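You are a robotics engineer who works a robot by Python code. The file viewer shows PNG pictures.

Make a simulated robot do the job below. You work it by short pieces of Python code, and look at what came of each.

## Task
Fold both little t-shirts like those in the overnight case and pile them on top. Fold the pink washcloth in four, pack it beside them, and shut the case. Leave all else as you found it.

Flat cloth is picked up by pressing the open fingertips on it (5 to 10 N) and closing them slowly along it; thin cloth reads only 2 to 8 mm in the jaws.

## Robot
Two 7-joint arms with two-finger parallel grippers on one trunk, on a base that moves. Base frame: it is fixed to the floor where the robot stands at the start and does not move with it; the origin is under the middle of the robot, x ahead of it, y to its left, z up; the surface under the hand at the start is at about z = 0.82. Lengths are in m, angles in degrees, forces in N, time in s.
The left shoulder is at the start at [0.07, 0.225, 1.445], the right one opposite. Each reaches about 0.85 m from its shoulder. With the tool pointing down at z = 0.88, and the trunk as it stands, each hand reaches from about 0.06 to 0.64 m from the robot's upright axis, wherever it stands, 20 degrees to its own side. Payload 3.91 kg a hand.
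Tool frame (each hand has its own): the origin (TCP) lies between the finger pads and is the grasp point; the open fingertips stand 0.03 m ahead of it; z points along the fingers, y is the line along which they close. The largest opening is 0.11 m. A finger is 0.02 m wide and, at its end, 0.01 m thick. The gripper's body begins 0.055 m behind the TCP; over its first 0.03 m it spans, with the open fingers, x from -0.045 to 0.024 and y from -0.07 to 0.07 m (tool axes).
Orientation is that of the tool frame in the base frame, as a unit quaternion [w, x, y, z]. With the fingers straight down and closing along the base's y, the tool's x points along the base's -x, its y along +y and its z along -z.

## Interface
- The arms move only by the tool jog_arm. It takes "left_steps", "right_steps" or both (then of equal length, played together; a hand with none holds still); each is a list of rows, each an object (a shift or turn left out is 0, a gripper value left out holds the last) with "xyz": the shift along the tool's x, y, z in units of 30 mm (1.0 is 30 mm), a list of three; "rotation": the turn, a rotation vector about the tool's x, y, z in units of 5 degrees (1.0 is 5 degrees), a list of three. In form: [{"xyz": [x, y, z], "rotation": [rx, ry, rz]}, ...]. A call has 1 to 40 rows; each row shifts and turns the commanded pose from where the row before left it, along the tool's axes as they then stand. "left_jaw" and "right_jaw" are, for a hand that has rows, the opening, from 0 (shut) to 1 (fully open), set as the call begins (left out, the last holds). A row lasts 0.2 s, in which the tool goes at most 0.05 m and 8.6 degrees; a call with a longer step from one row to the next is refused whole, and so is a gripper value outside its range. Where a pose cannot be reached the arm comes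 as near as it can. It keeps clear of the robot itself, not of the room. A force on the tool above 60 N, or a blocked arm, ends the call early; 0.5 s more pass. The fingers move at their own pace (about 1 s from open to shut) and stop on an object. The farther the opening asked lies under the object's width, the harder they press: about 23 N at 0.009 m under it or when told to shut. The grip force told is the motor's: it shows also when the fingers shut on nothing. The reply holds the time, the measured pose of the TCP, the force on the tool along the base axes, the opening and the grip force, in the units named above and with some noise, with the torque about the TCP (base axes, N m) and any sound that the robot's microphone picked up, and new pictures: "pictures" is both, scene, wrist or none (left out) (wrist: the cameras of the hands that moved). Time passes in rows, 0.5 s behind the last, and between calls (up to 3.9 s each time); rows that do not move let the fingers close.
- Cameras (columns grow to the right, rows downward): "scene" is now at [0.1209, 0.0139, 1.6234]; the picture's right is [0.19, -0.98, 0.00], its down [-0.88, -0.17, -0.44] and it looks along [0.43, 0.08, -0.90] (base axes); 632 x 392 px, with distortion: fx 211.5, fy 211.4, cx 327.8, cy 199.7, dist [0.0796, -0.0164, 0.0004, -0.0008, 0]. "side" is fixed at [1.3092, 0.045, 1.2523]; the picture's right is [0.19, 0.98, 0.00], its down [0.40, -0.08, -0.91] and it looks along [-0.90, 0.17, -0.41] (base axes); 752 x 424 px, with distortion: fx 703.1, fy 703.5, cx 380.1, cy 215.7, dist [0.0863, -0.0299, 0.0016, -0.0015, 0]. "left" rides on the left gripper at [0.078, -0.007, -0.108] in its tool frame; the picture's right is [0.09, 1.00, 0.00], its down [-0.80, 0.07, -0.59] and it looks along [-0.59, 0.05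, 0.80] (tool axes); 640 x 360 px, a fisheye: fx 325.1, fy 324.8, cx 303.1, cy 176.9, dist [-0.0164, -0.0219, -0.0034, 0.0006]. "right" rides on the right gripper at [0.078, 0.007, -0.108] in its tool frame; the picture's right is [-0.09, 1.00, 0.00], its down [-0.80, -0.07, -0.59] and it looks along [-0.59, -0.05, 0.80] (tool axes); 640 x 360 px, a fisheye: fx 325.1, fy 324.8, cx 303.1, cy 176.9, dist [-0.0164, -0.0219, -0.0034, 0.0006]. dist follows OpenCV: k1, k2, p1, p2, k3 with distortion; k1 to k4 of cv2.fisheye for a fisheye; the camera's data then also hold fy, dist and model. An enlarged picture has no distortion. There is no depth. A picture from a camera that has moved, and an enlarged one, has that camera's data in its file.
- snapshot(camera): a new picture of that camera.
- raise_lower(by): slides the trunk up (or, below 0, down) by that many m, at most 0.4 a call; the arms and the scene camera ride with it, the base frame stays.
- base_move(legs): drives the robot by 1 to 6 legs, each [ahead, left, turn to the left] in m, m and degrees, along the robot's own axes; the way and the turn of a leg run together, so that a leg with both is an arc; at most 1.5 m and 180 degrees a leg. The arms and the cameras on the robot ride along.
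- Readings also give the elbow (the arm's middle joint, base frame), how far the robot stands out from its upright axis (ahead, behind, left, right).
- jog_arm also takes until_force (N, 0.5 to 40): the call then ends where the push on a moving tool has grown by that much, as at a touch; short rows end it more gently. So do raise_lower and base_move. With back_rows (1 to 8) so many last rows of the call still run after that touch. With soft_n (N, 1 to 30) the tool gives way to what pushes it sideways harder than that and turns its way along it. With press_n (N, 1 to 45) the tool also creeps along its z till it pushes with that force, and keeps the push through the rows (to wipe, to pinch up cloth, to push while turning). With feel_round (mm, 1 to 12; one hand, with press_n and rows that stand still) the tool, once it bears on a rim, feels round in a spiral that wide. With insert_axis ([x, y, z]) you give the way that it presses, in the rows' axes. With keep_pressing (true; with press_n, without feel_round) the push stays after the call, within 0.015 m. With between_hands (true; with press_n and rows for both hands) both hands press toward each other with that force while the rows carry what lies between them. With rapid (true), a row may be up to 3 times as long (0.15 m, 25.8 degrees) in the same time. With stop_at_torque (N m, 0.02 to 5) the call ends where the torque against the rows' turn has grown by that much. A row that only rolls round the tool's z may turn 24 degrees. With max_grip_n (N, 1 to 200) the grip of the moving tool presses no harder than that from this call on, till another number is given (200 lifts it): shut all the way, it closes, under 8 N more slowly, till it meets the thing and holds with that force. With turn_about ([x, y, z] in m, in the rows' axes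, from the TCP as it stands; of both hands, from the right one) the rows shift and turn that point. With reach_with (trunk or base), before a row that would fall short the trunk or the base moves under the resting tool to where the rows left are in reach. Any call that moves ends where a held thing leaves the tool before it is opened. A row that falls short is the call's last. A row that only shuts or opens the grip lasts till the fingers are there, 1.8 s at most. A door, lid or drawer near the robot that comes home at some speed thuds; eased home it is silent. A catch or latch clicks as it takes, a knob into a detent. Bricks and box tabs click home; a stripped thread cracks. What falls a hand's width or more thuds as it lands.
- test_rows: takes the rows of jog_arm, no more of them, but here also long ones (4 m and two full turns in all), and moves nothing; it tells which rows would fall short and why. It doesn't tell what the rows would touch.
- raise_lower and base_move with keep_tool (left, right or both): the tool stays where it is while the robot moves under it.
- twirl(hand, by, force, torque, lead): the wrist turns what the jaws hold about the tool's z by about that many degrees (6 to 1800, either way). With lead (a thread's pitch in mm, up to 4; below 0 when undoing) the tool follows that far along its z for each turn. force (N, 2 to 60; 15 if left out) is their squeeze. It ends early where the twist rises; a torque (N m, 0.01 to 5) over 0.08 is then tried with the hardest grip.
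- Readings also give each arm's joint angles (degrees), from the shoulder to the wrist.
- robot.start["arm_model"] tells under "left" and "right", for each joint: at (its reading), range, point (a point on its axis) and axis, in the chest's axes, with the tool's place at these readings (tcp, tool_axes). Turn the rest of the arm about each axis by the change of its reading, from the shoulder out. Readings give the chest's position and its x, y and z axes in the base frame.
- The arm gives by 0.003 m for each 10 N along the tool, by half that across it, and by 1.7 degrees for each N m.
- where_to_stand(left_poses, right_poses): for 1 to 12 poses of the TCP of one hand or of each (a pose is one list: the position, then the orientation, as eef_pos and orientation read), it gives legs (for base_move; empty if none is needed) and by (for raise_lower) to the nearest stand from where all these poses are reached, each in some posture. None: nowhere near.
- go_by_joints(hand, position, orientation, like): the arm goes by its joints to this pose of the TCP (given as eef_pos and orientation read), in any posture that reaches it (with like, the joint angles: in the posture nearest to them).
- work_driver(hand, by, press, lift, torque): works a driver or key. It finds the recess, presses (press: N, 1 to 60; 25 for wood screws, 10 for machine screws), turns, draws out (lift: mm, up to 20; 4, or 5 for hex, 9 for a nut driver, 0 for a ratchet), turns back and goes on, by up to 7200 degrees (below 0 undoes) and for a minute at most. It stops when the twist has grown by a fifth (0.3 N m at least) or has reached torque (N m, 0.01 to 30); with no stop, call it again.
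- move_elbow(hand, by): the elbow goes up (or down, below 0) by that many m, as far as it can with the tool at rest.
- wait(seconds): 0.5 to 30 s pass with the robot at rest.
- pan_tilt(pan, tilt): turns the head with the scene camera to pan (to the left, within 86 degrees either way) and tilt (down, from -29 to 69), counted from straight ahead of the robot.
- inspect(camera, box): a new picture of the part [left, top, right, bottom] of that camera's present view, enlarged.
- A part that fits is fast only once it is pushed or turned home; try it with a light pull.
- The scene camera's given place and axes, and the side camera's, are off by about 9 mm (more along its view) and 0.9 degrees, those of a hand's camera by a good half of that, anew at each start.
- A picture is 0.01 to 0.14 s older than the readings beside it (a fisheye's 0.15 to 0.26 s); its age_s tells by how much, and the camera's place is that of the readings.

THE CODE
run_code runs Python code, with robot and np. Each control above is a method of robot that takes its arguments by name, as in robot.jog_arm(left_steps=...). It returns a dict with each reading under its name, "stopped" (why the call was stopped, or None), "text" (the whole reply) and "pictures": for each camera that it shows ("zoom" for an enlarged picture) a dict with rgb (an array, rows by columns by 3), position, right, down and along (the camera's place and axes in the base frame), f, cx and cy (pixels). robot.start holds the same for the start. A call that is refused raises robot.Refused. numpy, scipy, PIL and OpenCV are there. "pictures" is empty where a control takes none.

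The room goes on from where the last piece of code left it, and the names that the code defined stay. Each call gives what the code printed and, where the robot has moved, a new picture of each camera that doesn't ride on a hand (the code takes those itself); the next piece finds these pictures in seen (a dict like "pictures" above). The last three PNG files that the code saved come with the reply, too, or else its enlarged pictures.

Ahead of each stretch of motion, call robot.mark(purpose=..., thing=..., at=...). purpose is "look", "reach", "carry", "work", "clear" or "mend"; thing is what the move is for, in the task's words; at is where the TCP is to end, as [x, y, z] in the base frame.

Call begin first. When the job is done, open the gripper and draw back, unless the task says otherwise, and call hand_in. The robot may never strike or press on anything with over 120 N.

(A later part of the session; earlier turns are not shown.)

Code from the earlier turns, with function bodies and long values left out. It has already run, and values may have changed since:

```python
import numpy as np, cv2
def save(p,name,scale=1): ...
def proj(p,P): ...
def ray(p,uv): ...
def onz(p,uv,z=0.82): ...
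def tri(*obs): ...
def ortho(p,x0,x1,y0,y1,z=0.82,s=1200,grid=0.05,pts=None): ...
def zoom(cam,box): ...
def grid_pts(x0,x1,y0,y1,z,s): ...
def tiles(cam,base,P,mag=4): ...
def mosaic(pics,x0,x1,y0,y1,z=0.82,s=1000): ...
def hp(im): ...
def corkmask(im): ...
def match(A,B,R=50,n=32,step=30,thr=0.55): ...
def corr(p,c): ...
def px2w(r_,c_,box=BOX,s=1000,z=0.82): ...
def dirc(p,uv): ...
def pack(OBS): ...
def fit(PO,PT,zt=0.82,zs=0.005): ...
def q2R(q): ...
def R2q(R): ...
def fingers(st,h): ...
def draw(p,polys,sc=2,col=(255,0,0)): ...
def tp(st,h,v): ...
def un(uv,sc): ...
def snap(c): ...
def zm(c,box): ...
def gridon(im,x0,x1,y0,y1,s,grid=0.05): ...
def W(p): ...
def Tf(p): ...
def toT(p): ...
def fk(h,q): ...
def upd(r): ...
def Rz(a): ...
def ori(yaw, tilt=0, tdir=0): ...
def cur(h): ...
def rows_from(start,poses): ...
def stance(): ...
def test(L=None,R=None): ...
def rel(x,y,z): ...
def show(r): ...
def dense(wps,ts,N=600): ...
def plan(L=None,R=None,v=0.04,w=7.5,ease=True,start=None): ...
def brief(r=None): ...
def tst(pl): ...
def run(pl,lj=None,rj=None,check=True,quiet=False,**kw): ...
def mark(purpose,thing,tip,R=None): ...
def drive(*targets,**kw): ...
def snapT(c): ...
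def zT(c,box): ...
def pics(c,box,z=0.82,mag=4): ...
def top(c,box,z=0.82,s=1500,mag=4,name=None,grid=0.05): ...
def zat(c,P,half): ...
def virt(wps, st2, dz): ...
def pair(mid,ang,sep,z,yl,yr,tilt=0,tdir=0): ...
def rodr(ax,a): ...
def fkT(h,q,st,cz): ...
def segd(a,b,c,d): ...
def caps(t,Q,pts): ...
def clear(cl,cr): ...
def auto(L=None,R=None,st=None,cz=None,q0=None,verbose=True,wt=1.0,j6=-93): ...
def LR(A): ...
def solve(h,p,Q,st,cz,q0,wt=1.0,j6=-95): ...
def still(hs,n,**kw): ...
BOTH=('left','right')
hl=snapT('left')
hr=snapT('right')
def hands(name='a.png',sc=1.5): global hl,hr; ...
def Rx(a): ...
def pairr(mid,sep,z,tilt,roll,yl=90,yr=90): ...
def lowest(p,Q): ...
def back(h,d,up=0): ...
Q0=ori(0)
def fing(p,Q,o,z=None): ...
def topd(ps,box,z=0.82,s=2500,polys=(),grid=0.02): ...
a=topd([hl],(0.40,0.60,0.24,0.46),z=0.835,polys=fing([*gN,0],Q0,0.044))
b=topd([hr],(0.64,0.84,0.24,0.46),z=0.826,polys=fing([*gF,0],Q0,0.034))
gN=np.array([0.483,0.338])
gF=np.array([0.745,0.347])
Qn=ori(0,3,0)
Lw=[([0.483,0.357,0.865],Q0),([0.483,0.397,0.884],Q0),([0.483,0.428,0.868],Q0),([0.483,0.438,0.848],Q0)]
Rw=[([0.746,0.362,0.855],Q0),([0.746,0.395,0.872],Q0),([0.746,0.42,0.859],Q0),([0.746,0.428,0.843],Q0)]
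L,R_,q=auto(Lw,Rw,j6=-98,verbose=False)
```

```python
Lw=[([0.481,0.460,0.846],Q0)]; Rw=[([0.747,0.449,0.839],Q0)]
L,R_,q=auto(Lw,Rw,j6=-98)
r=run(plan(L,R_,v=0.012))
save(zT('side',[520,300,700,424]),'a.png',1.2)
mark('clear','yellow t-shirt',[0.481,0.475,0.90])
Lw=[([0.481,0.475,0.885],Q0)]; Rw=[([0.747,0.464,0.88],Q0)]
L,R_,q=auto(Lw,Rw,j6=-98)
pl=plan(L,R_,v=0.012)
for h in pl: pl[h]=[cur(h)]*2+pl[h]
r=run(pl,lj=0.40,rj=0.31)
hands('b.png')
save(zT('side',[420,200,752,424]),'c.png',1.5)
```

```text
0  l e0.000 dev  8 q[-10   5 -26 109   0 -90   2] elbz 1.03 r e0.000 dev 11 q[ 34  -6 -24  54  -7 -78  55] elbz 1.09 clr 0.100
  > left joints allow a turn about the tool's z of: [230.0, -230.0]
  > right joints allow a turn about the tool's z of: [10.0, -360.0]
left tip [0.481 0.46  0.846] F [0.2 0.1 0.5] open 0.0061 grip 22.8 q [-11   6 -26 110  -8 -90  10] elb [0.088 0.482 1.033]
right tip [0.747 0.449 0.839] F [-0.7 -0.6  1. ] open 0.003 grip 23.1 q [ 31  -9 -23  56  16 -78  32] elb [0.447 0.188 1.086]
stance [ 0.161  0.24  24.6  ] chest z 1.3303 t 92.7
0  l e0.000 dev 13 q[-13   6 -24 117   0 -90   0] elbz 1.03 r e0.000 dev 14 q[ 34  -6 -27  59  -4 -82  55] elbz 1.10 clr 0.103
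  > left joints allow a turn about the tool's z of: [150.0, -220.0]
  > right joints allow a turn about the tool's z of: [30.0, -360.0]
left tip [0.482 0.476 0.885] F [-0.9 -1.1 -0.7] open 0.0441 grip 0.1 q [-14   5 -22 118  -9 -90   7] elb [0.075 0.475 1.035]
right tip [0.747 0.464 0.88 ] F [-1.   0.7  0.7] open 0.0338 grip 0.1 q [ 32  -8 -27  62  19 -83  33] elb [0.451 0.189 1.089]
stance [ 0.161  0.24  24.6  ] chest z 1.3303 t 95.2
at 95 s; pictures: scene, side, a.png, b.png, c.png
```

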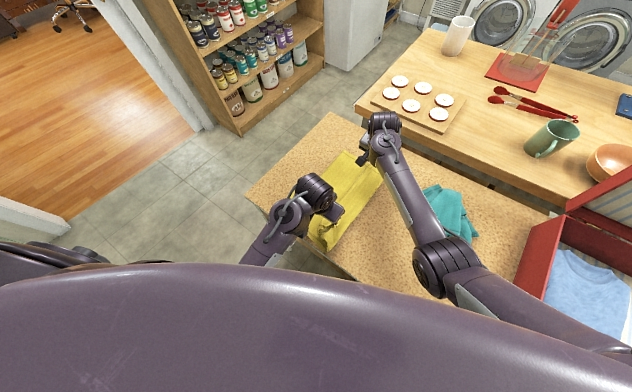

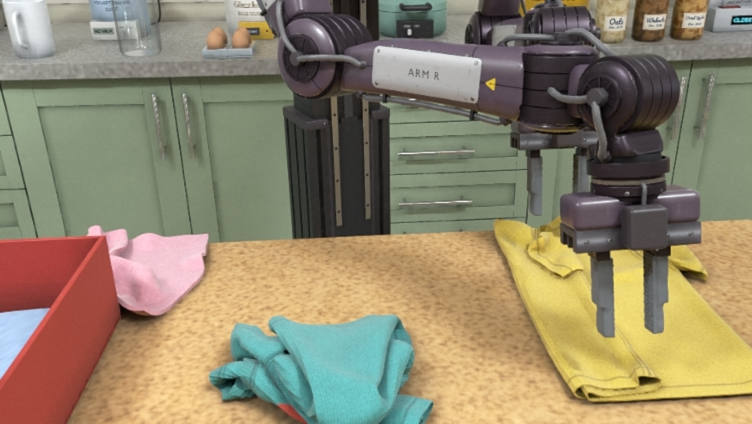

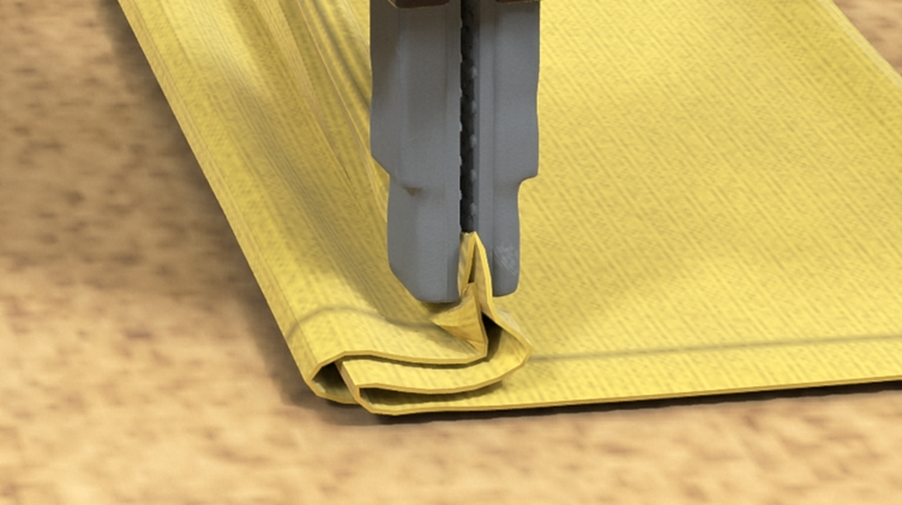

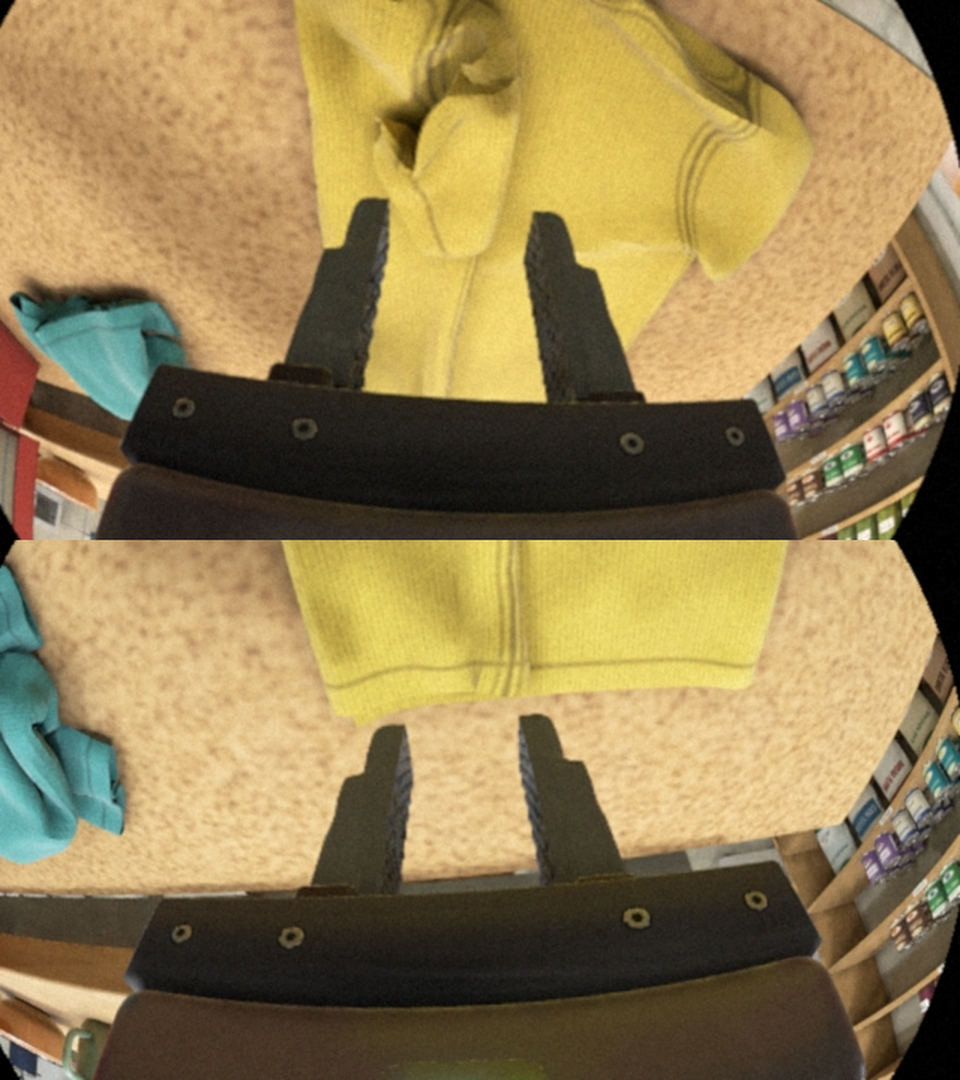

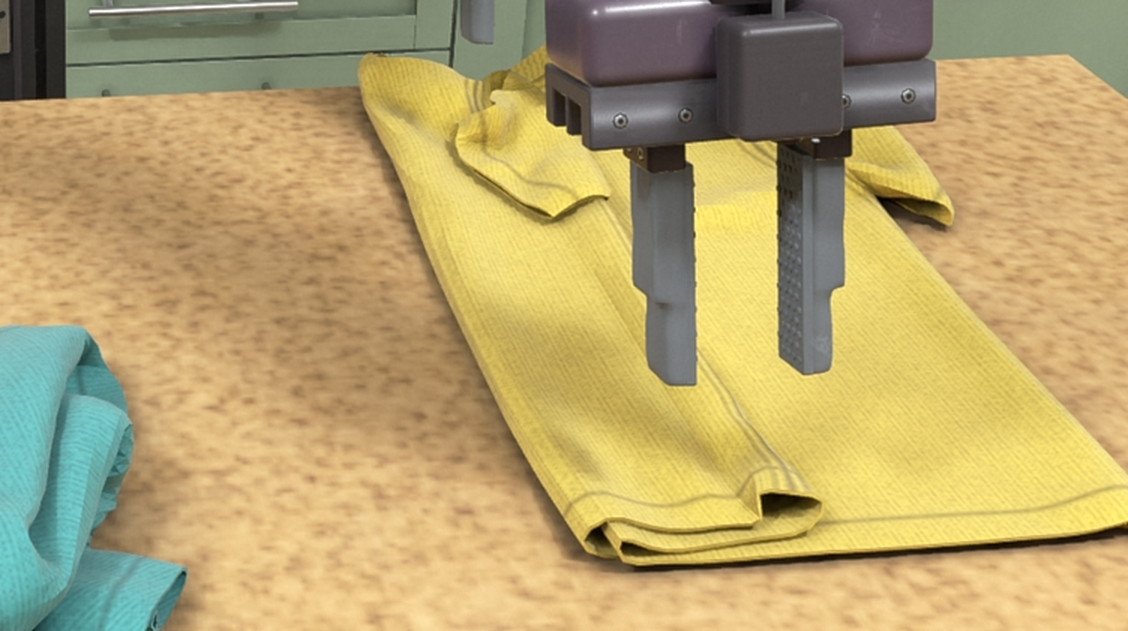

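```python
mark('reach','yellow t-shirt, left side',[0.495,0.635,0.825])
r=drive((0.16,0.415,26))
hands()
ps,_=top('scene',(0.38,0.82,0.3,0.74),name='b.png',s=2200,mag=4)
a=topd([hl],(0.38,0.60,0.38,0.70),z=0.835,s=2200)
b=topd([hr],(0.60,0.82,0.38,0.70),z=0.826,s=2200)
save(np.vstack([b,a]),'c.png')
```

```text
left tip [0.474 0.66  0.885] F [-1.7  0.2  0.8] open 0.0441 grip 0.0 q [-14   5 -22 118  -9 -90   7] elb [0.068 0.649 1.035]
right tip [0.74  0.655 0.88 ] F [-0.9 -1.3  1.4] open 0.0338 grip 0.1 q [ 32  -8 -27  61  19 -83  34] elb [0.452 0.372 1.089]
stance [ 0.162  0.421 25.8  ] chest z 1.3303 t 97.3
at 97 s; pictures: scene, side, a.png, b.png, c.png
```

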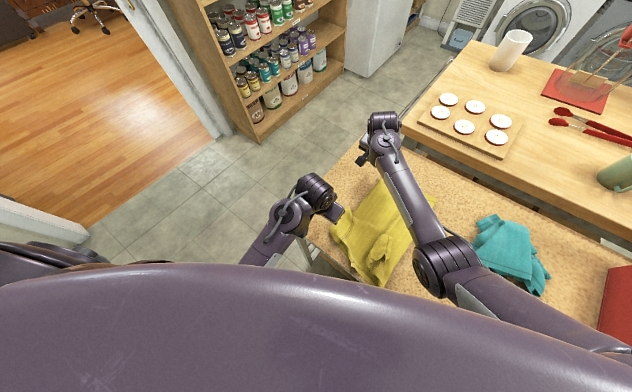

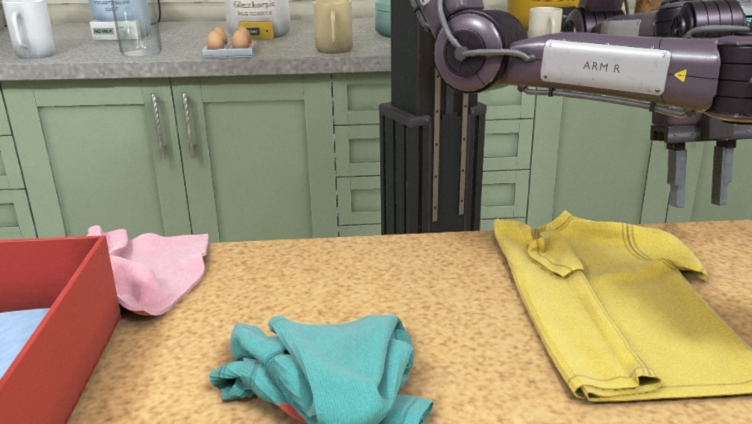

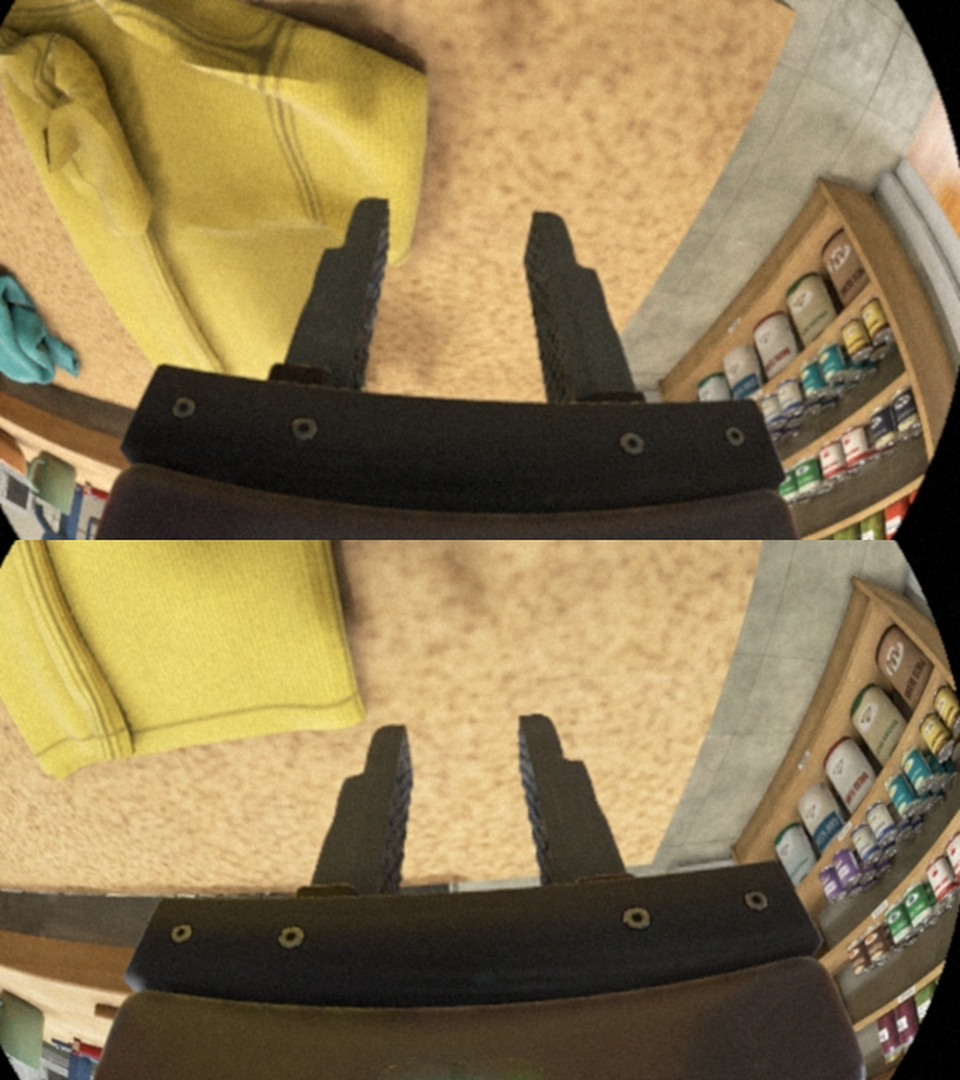

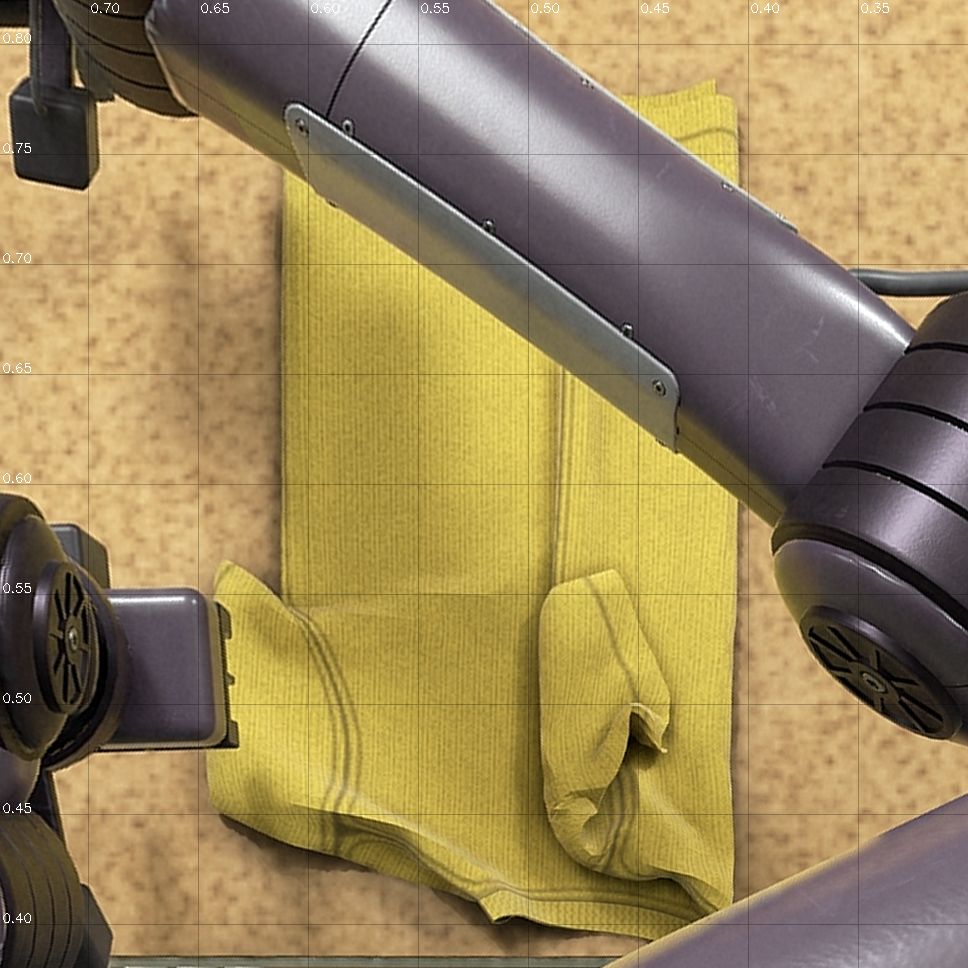

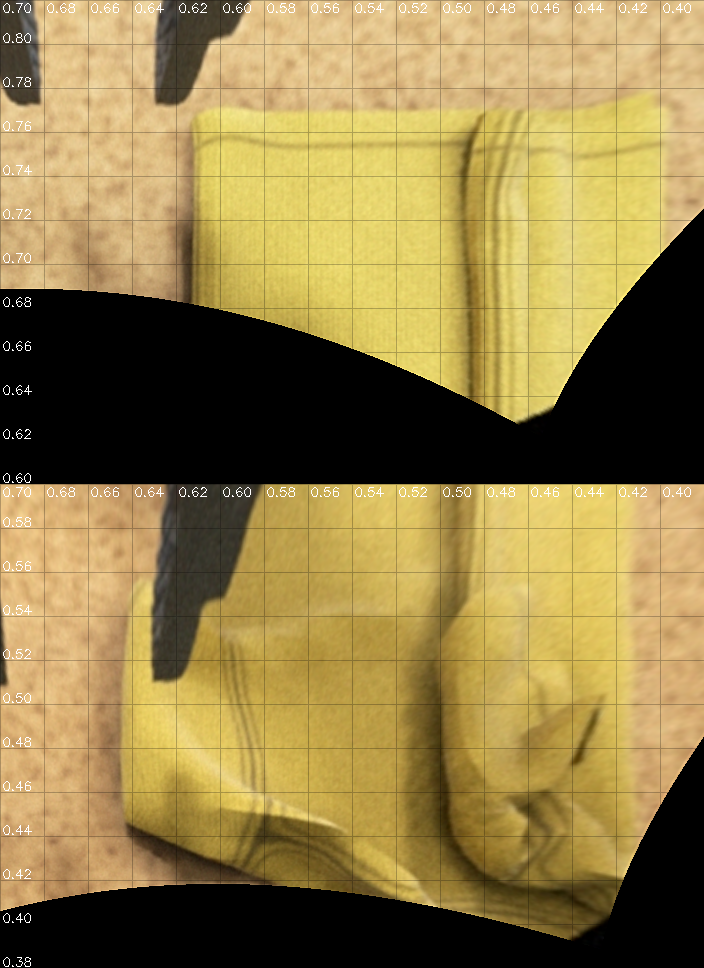

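```python
gN=np.array([0.49,0.630]); gF=np.array([0.745,0.601])
L,R_,q=auto([([*gN,0.865],Q0),([*gN,0.830],Q0)],[([*gF,0.855],Q0),([*gF,0.826],Q0)],j6=-98)
L[-1]=(L[-1][0],ori(0,4,0)); R_[-1]=(R_[-1][0],Q0)
pl=plan(L,R_,v=0.018); print(tst(pl))
r=run(pl,lj=0.365,rj=0.255,quiet=True)
r=still(BOTH,6,press_n=7)
hands('c.png')
r=still(BOTH,7,press_n=7,left_jaw=0,right_jaw=0,max_grip_n=25)
hands()
ps,_=top('scene',(0.38,0.82,0.3,0.74),name='b.png',s=2200,mag=4)
```

```text
0  l e0.000 dev 11 q[ -9   5 -29 111   0 -90   4] elbz 1.03 r e0.000 dev  5 q[ 32  -6 -17  58  -1 -88  44] elbz 1.09 clr 0.112
1  l e0.000 dev  6 q[ -6   4 -29 103   0 -90   4] elbz 1.03 r e0.000 dev  5 q[ 32  -6 -17  53  -2 -83  46] elbz 1.09 clr 0.104
every row is in reach
  > left joints allow a turn about the tool's z of: [240.0, -230.0]
  > right joints allow a turn about the tool's z of: [40.0, -280.0]
left tip [0.491 0.629 0.824] F [-2.5  0.3  3.8] open 0.0399 grip 0.0 q [ -5   3 -29 101  -8 -91  11] elb [0.114 0.656 1.03 ]
right tip [0.746 0.6   0.822] F [-1.2 -0.   7.8] open 0.0281 grip 0.0 q [ 35 -10 -11  47  13 -84  28] elb [0.465 0.38  1.102]
stance [ 0.162  0.421 25.8  ] chest z 1.3305 t 101.4
  > left joints allow a turn about the tool's z of: [240.0, -230.0]
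  > right joints allow a turn about the tool's z of: [40.0, -280.0]
left tip [0.49  0.628 0.824] F [-1.9 -1.2  6.3] open 0.0038 grip 22.8 q [ -5   3 -28 101  -8 -91  10] elb [0.114 0.655 1.03 ]
right tip [0.746 0.599 0.822] F [-1.5 -1.3  7.3] open 0.0027 grip 8.8 q [ 36 -10 -11  47  13 -84  28] elb [0.465 0.38  1.102]
stance [ 0.162  0.421 25.8  ] chest z 1.3303 t 108.0
at 108 s; pictures: scene, side, c.png, a.png, b.png
```

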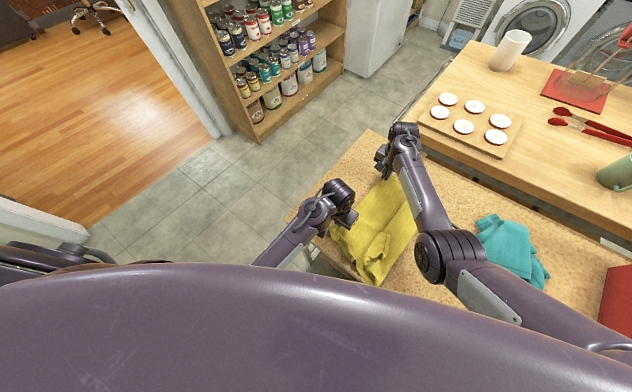

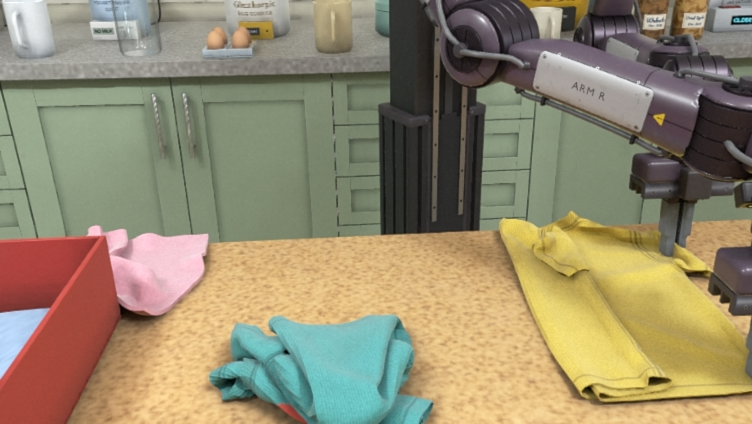

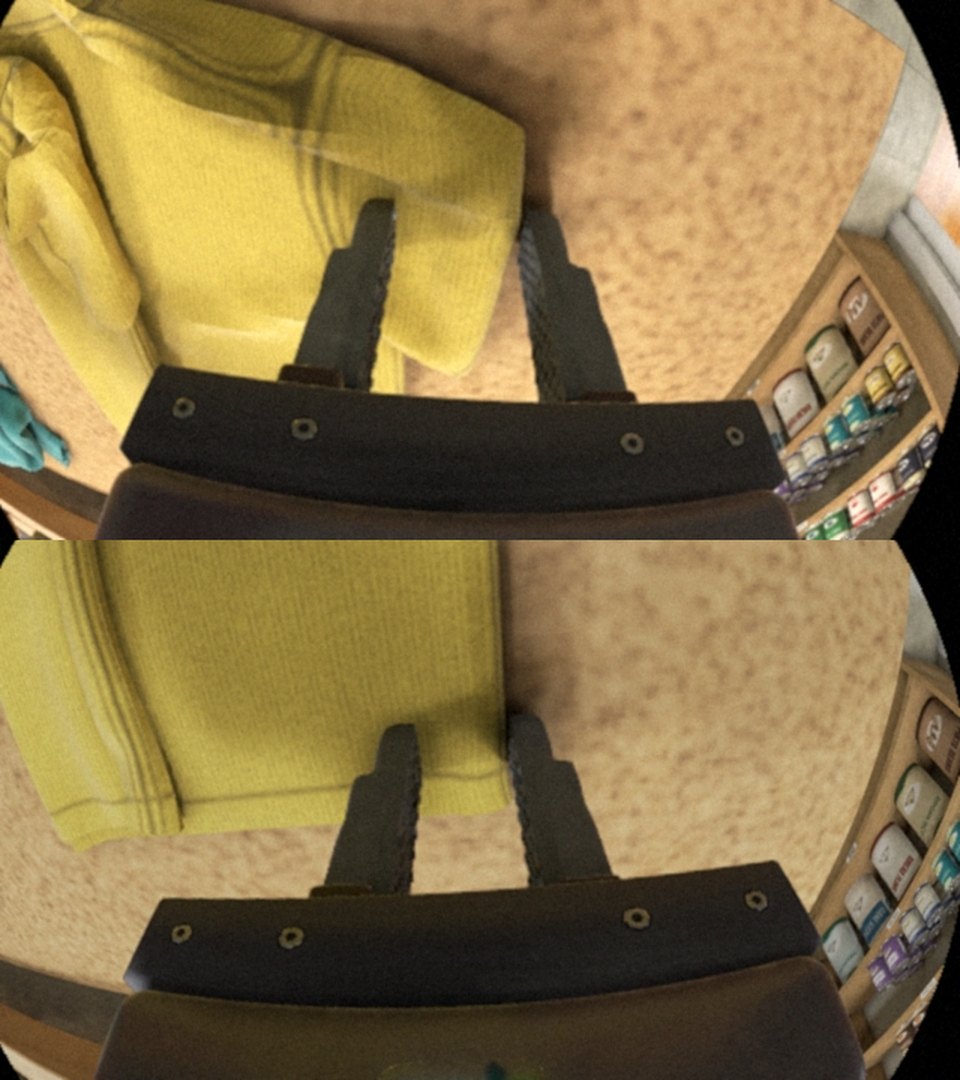

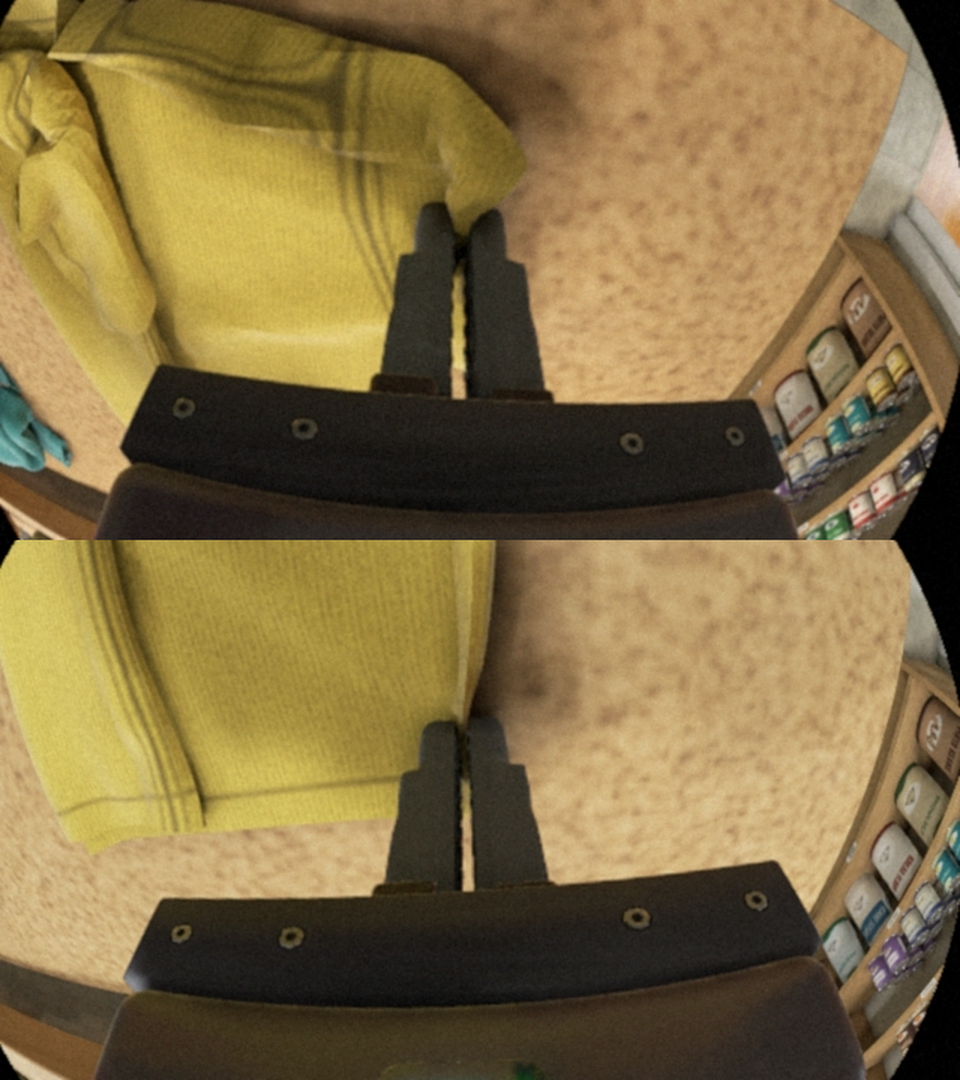

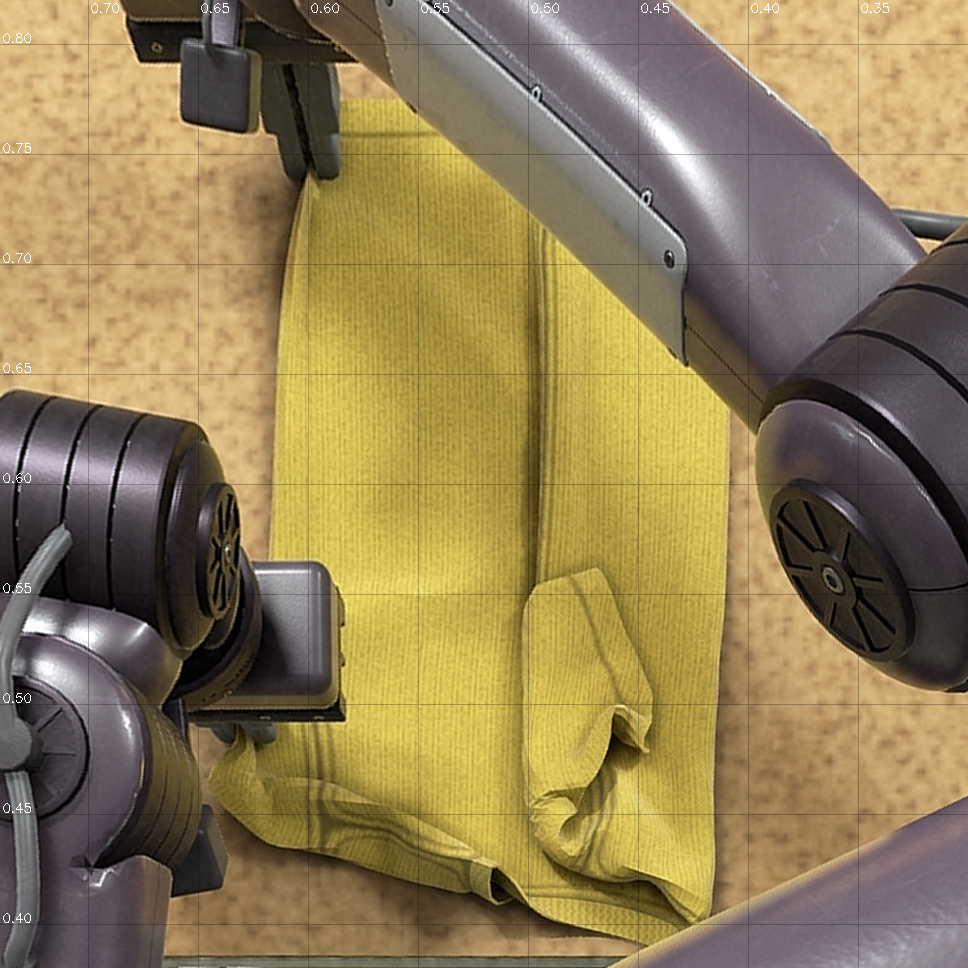

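```python
Lw=[([0.489,0.61,0.862],Q0),([0.488,0.57,0.880],Q0),([0.487,0.535,0.868],Q0),([0.487,0.515,0.85],Q0)]
Rw=[([0.746,0.59,0.842],Q0),([0.746,0.568,0.851],Q0),([0.746,0.548,0.844],Q0),([0.746,0.540,0.837],Q0)]
L,R_,q=auto(Lw,Rw,j6=-98)
mark('work','yellow t-shirt, fold the left side in',Lw[-1][0])
r=run(plan(L,R_,v=0.016))
hands()
ps,_=top('scene',(0.38,0.82,0.3,0.74),name='b.png',s=2200,mag=4)
save(zT('side',[480,200,752,424]),'c.png',1.5)
```

```text
0  l e0.000 dev 10 q[ -8   5 -32 110   0 -90   7] elbz 1.03 r e0.000 dev  3 q[ 32  -6 -14  56  -1 -87  42] elbz 1.09 clr 0.112
1  l e0.000 dev 13 q[ -7   7 -39 113  -1 -91  15] elbz 1.03 r e0.000 dev  0 q[ 30  -6 -10  60   0 -91  37] elbz 1.08 clr 0.090
2  l e0.000 dev 10 q[ -2   7 -47 108  -2 -92  24] elbz 1.03 r e0.000 dev  0 q[ 28  -4  -8  63   0 -91  35] elbz 1.08 clr 0.075
3  l e0.000 dev  7 q[ -1   4 -50 103  -2 -92  26] elbz 1.03 r e0.000 dev  0 q[ 27  -4  -8  63   0 -91  35] elbz 1.07 clr 0.060
  > left joints allow a turn about the tool's z of: [170.0, -210.0]
  > right joints allow a turn about the tool's z of: [110.0, -350.0]
left tip [0.487 0.516 0.848] F [-1.6  0.4  1. ] open 0.0038 grip 22.6 q [  0   5 -50 103  -2 -92  27] elb [0.13  0.669 1.03 ]
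right tip [0.745 0.54  0.834] F [-0.7  0.2  1.5] open 0.0027 grip 8.7 q [ 26  -5 -10  64  13 -91  24] elb [0.443 0.339 1.071]
stance [ 0.162  0.421 25.8  ] chest z 1.3303 t 111.4
at 111 s; pictures: scene, side, a.png, b.png, c.png
```

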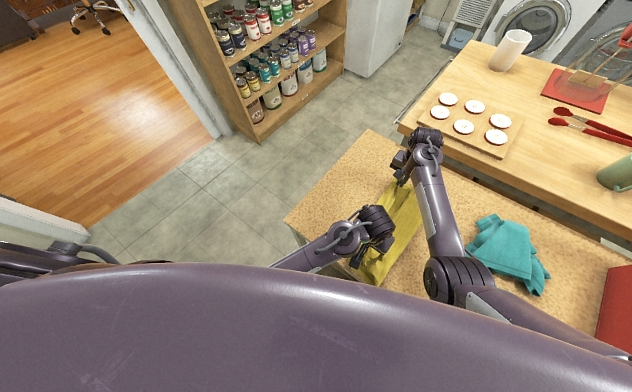

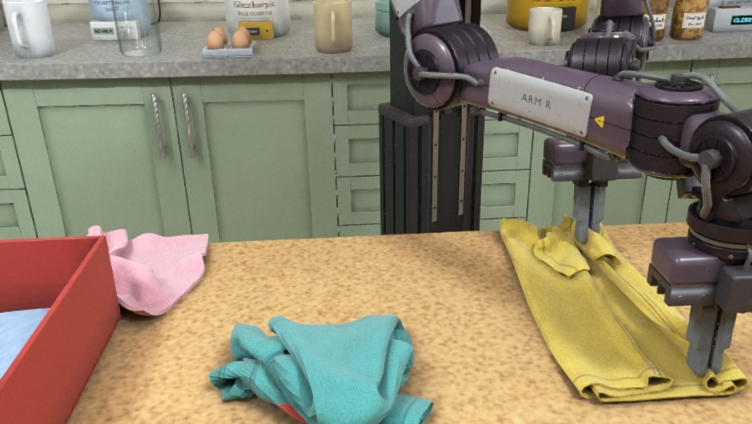

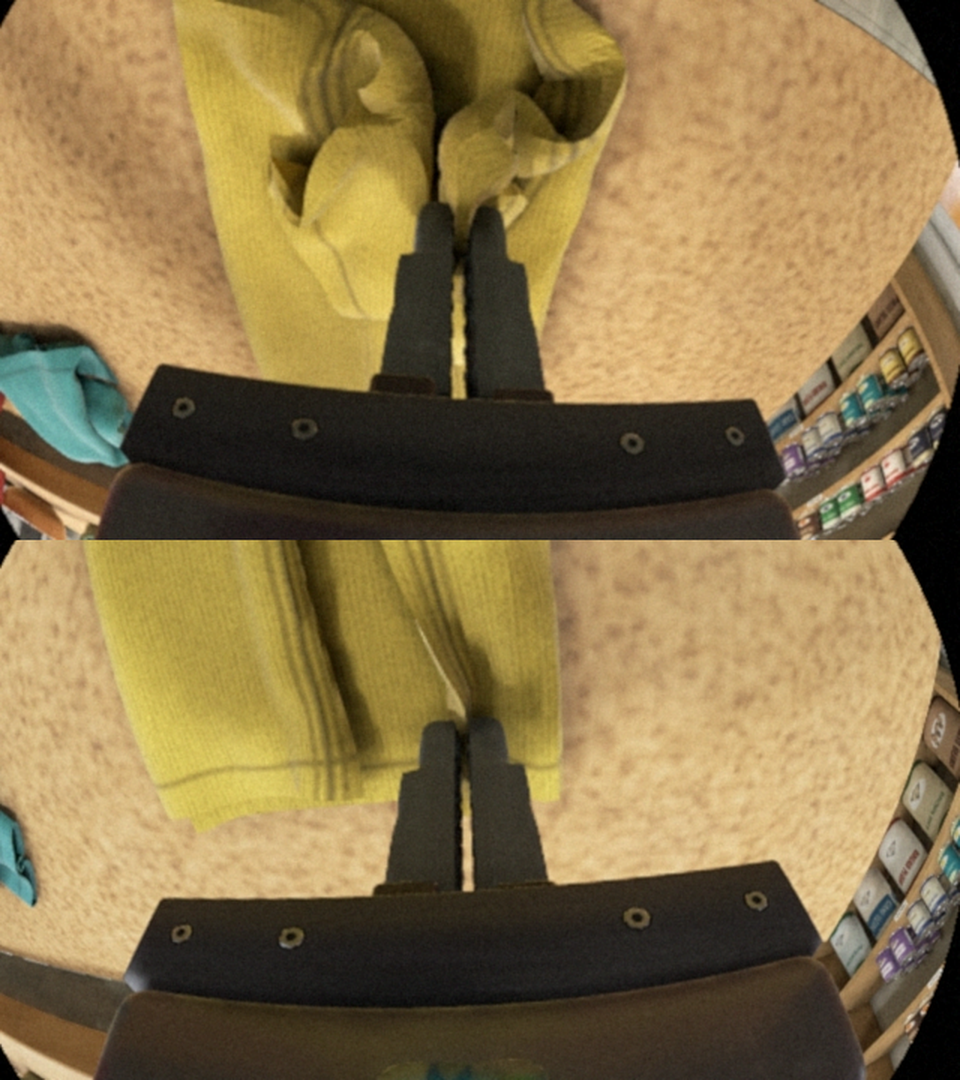

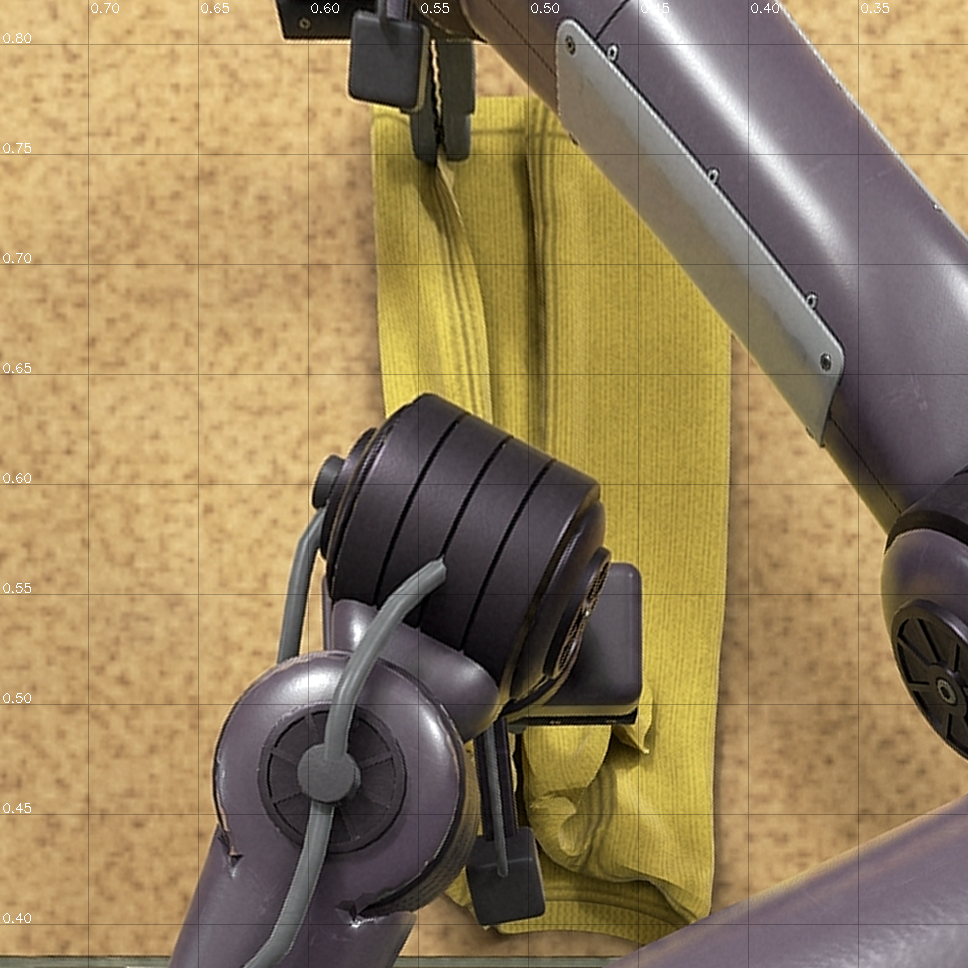

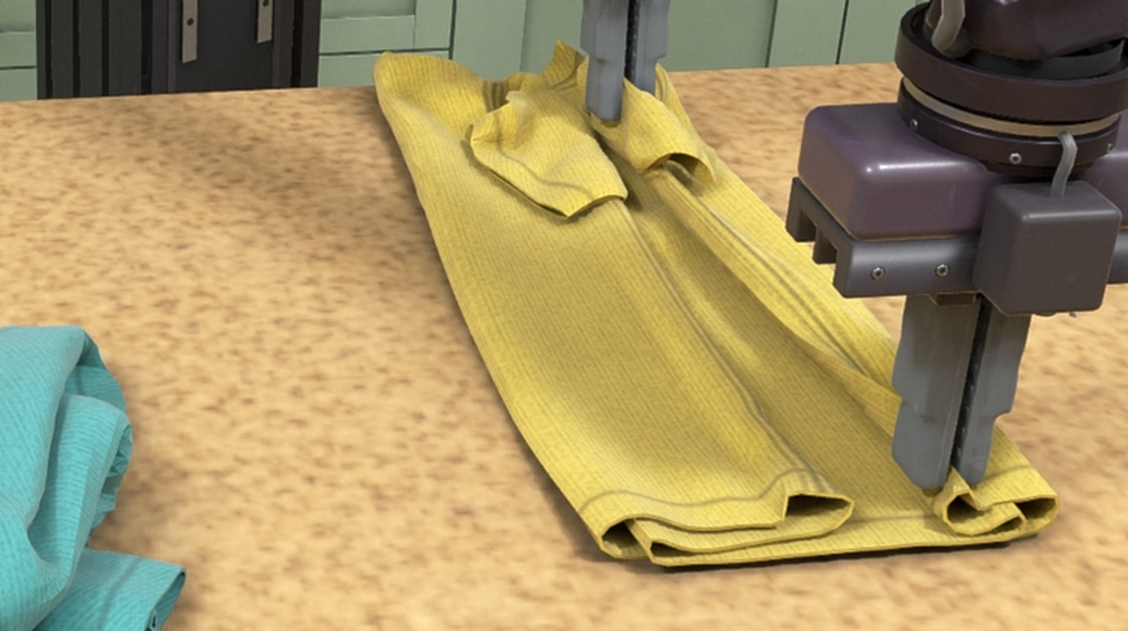

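```python
mark('clear','yellow t-shirt',[0.487,0.51,0.90])
Lw=[([0.487,0.508,0.90],Q0)]; Rw=[([0.746,0.53,0.89],Q0)]
L,R_,q=auto(Lw,Rw,j6=-98)
pl=plan(L,R_,v=0.014)
for h in pl: pl[h]=[cur(h)]*2+pl[h]
r=run(pl,lj=0.33,rj=0.3)
hands('b.png')
save(zT('side',[480,200,752,424]),'c.png',1.5)
```

```text
0  l e0.000 dev 13 q[  1   8 -53 112  -3 -94  32] elbz 1.03 r e0.000 dev  5 q[ 22  -2  -9  78  -2 -96  37] elbz 1.06 clr 0.049
  > left joints allow a turn about the tool's z of: [30.0, -100.0]
  > right joints allow a turn about the tool's z of: [210.0, -20.0]
left tip [0.487 0.508 0.9  ] F [-1.2  0.7  0.1] open 0.0369 grip 0.1 q [  1   8 -54 112  -1 -95  31] elb [0.129 0.685 1.031]
right tip [0.746 0.53  0.89 ] F [-0.7  1.5  0.4] open 0.0327 grip 0.0 q [ 22  -1 -13  79  14 -96  24] elb [0.435 0.317 1.061]
stance [ 0.162  0.421 25.8  ] chest z 1.3303 t 114.1
at 114 s; pictures: scene, side, b.png, c.png
```

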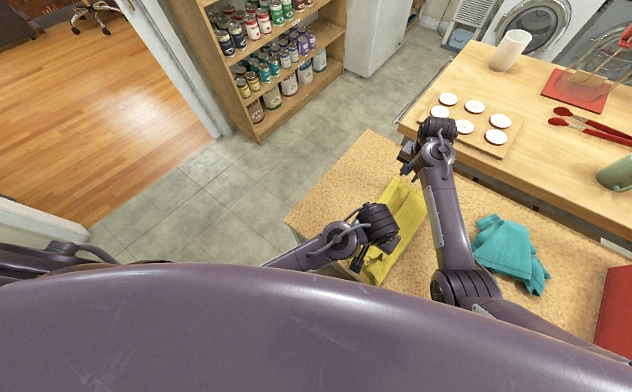

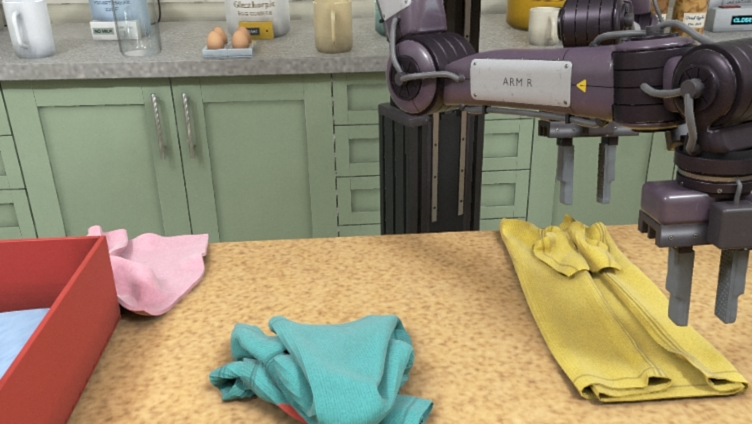

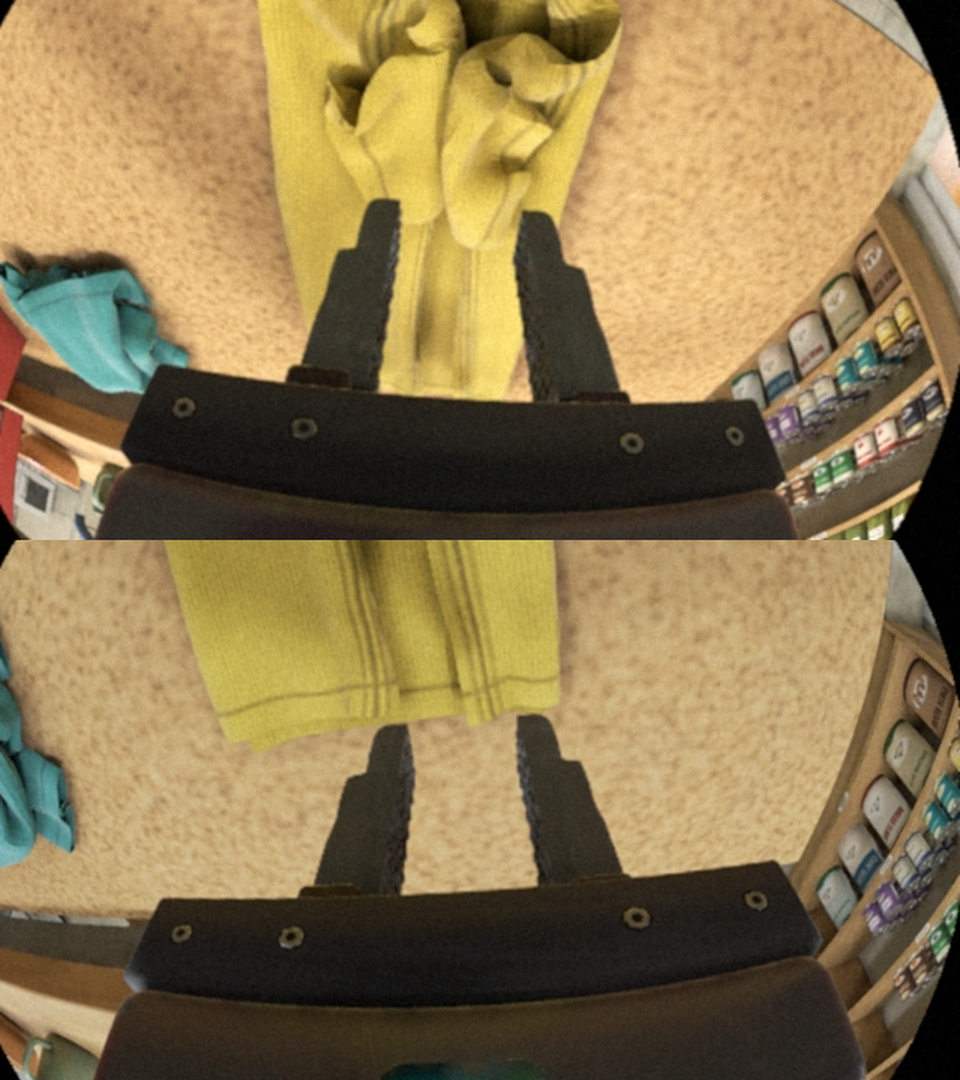

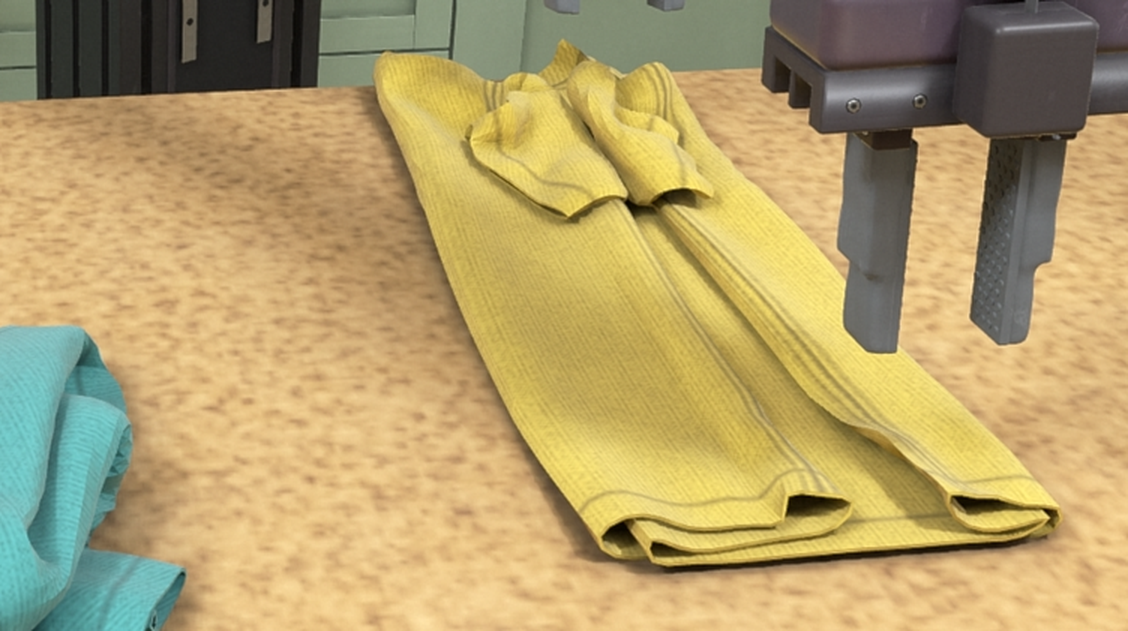

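```python
mark('work','yellow t-shirt, slide its collar end over the table edge',[0.43,0.487,0.828])
L,_,q=auto([([0.50,0.487,0.87],Q0),([0.50,0.487,0.836],Q0)],None,j6=-98)
pl=plan(L,None,v=0.018)
r=run(pl,quiet=True)
r=still(['left'],5,press_n=4)
p,Q=cur('left')
r=run(plan([(p+[-0.025,0,0],Q)],None,v=0.008),press_n=4)
hands('b.png')
save(zT('side',[480,200,752,424]),'c.png',1.5)
```

```text
0  l e0.000 dev  9 q[  3   2 -53 102  -2 -94  31] elbz 1.03 clr 0.041
1  l e0.000 dev  5 q[  3  -1 -52  94  -1 -93  27] elbz 1.03 clr 0.033
  > left joints allow a turn about the tool's z of: [130.0, -160.0]
left tip [0.5   0.487 0.834] F [-0.3  1.8  3.2] open 0.0369 grip 0.1 q [  3  -1 -52  94  -2 -92  28] elb [0.157 0.649 1.032]
right tip [0.746 0.53  0.89 ] F [-0.6  1.4  0.2] open 0.0327 grip 0.1 q [ 22  -1 -13  79  14 -97  24] elb [0.435 0.317 1.061]
stance [ 0.162  0.421 25.8  ] chest z 1.3303 t 116.9
  > left joints allow a turn about the tool's z of: [160.0, -210.0]
left tip [0.476 0.487 0.832] F [0.  0.7 1.8] open 0.0369 grip 0.0 q [  1   3 -54  99  -1 -92  30] elb [0.138 0.66  1.03 ]
right tip [0.746 0.53  0.89 ] F [-0.7  1.5  0.2] open 0.0327 grip 0.2 q [ 22  -1 -13  79  14 -97  24] elb [0.435 0.317 1.061]
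stance [ 0.162  0.421 25.8  ] chest z 1.3303 t 118.4
at 119 s; pictures: scene, side, b.png, c.png
```

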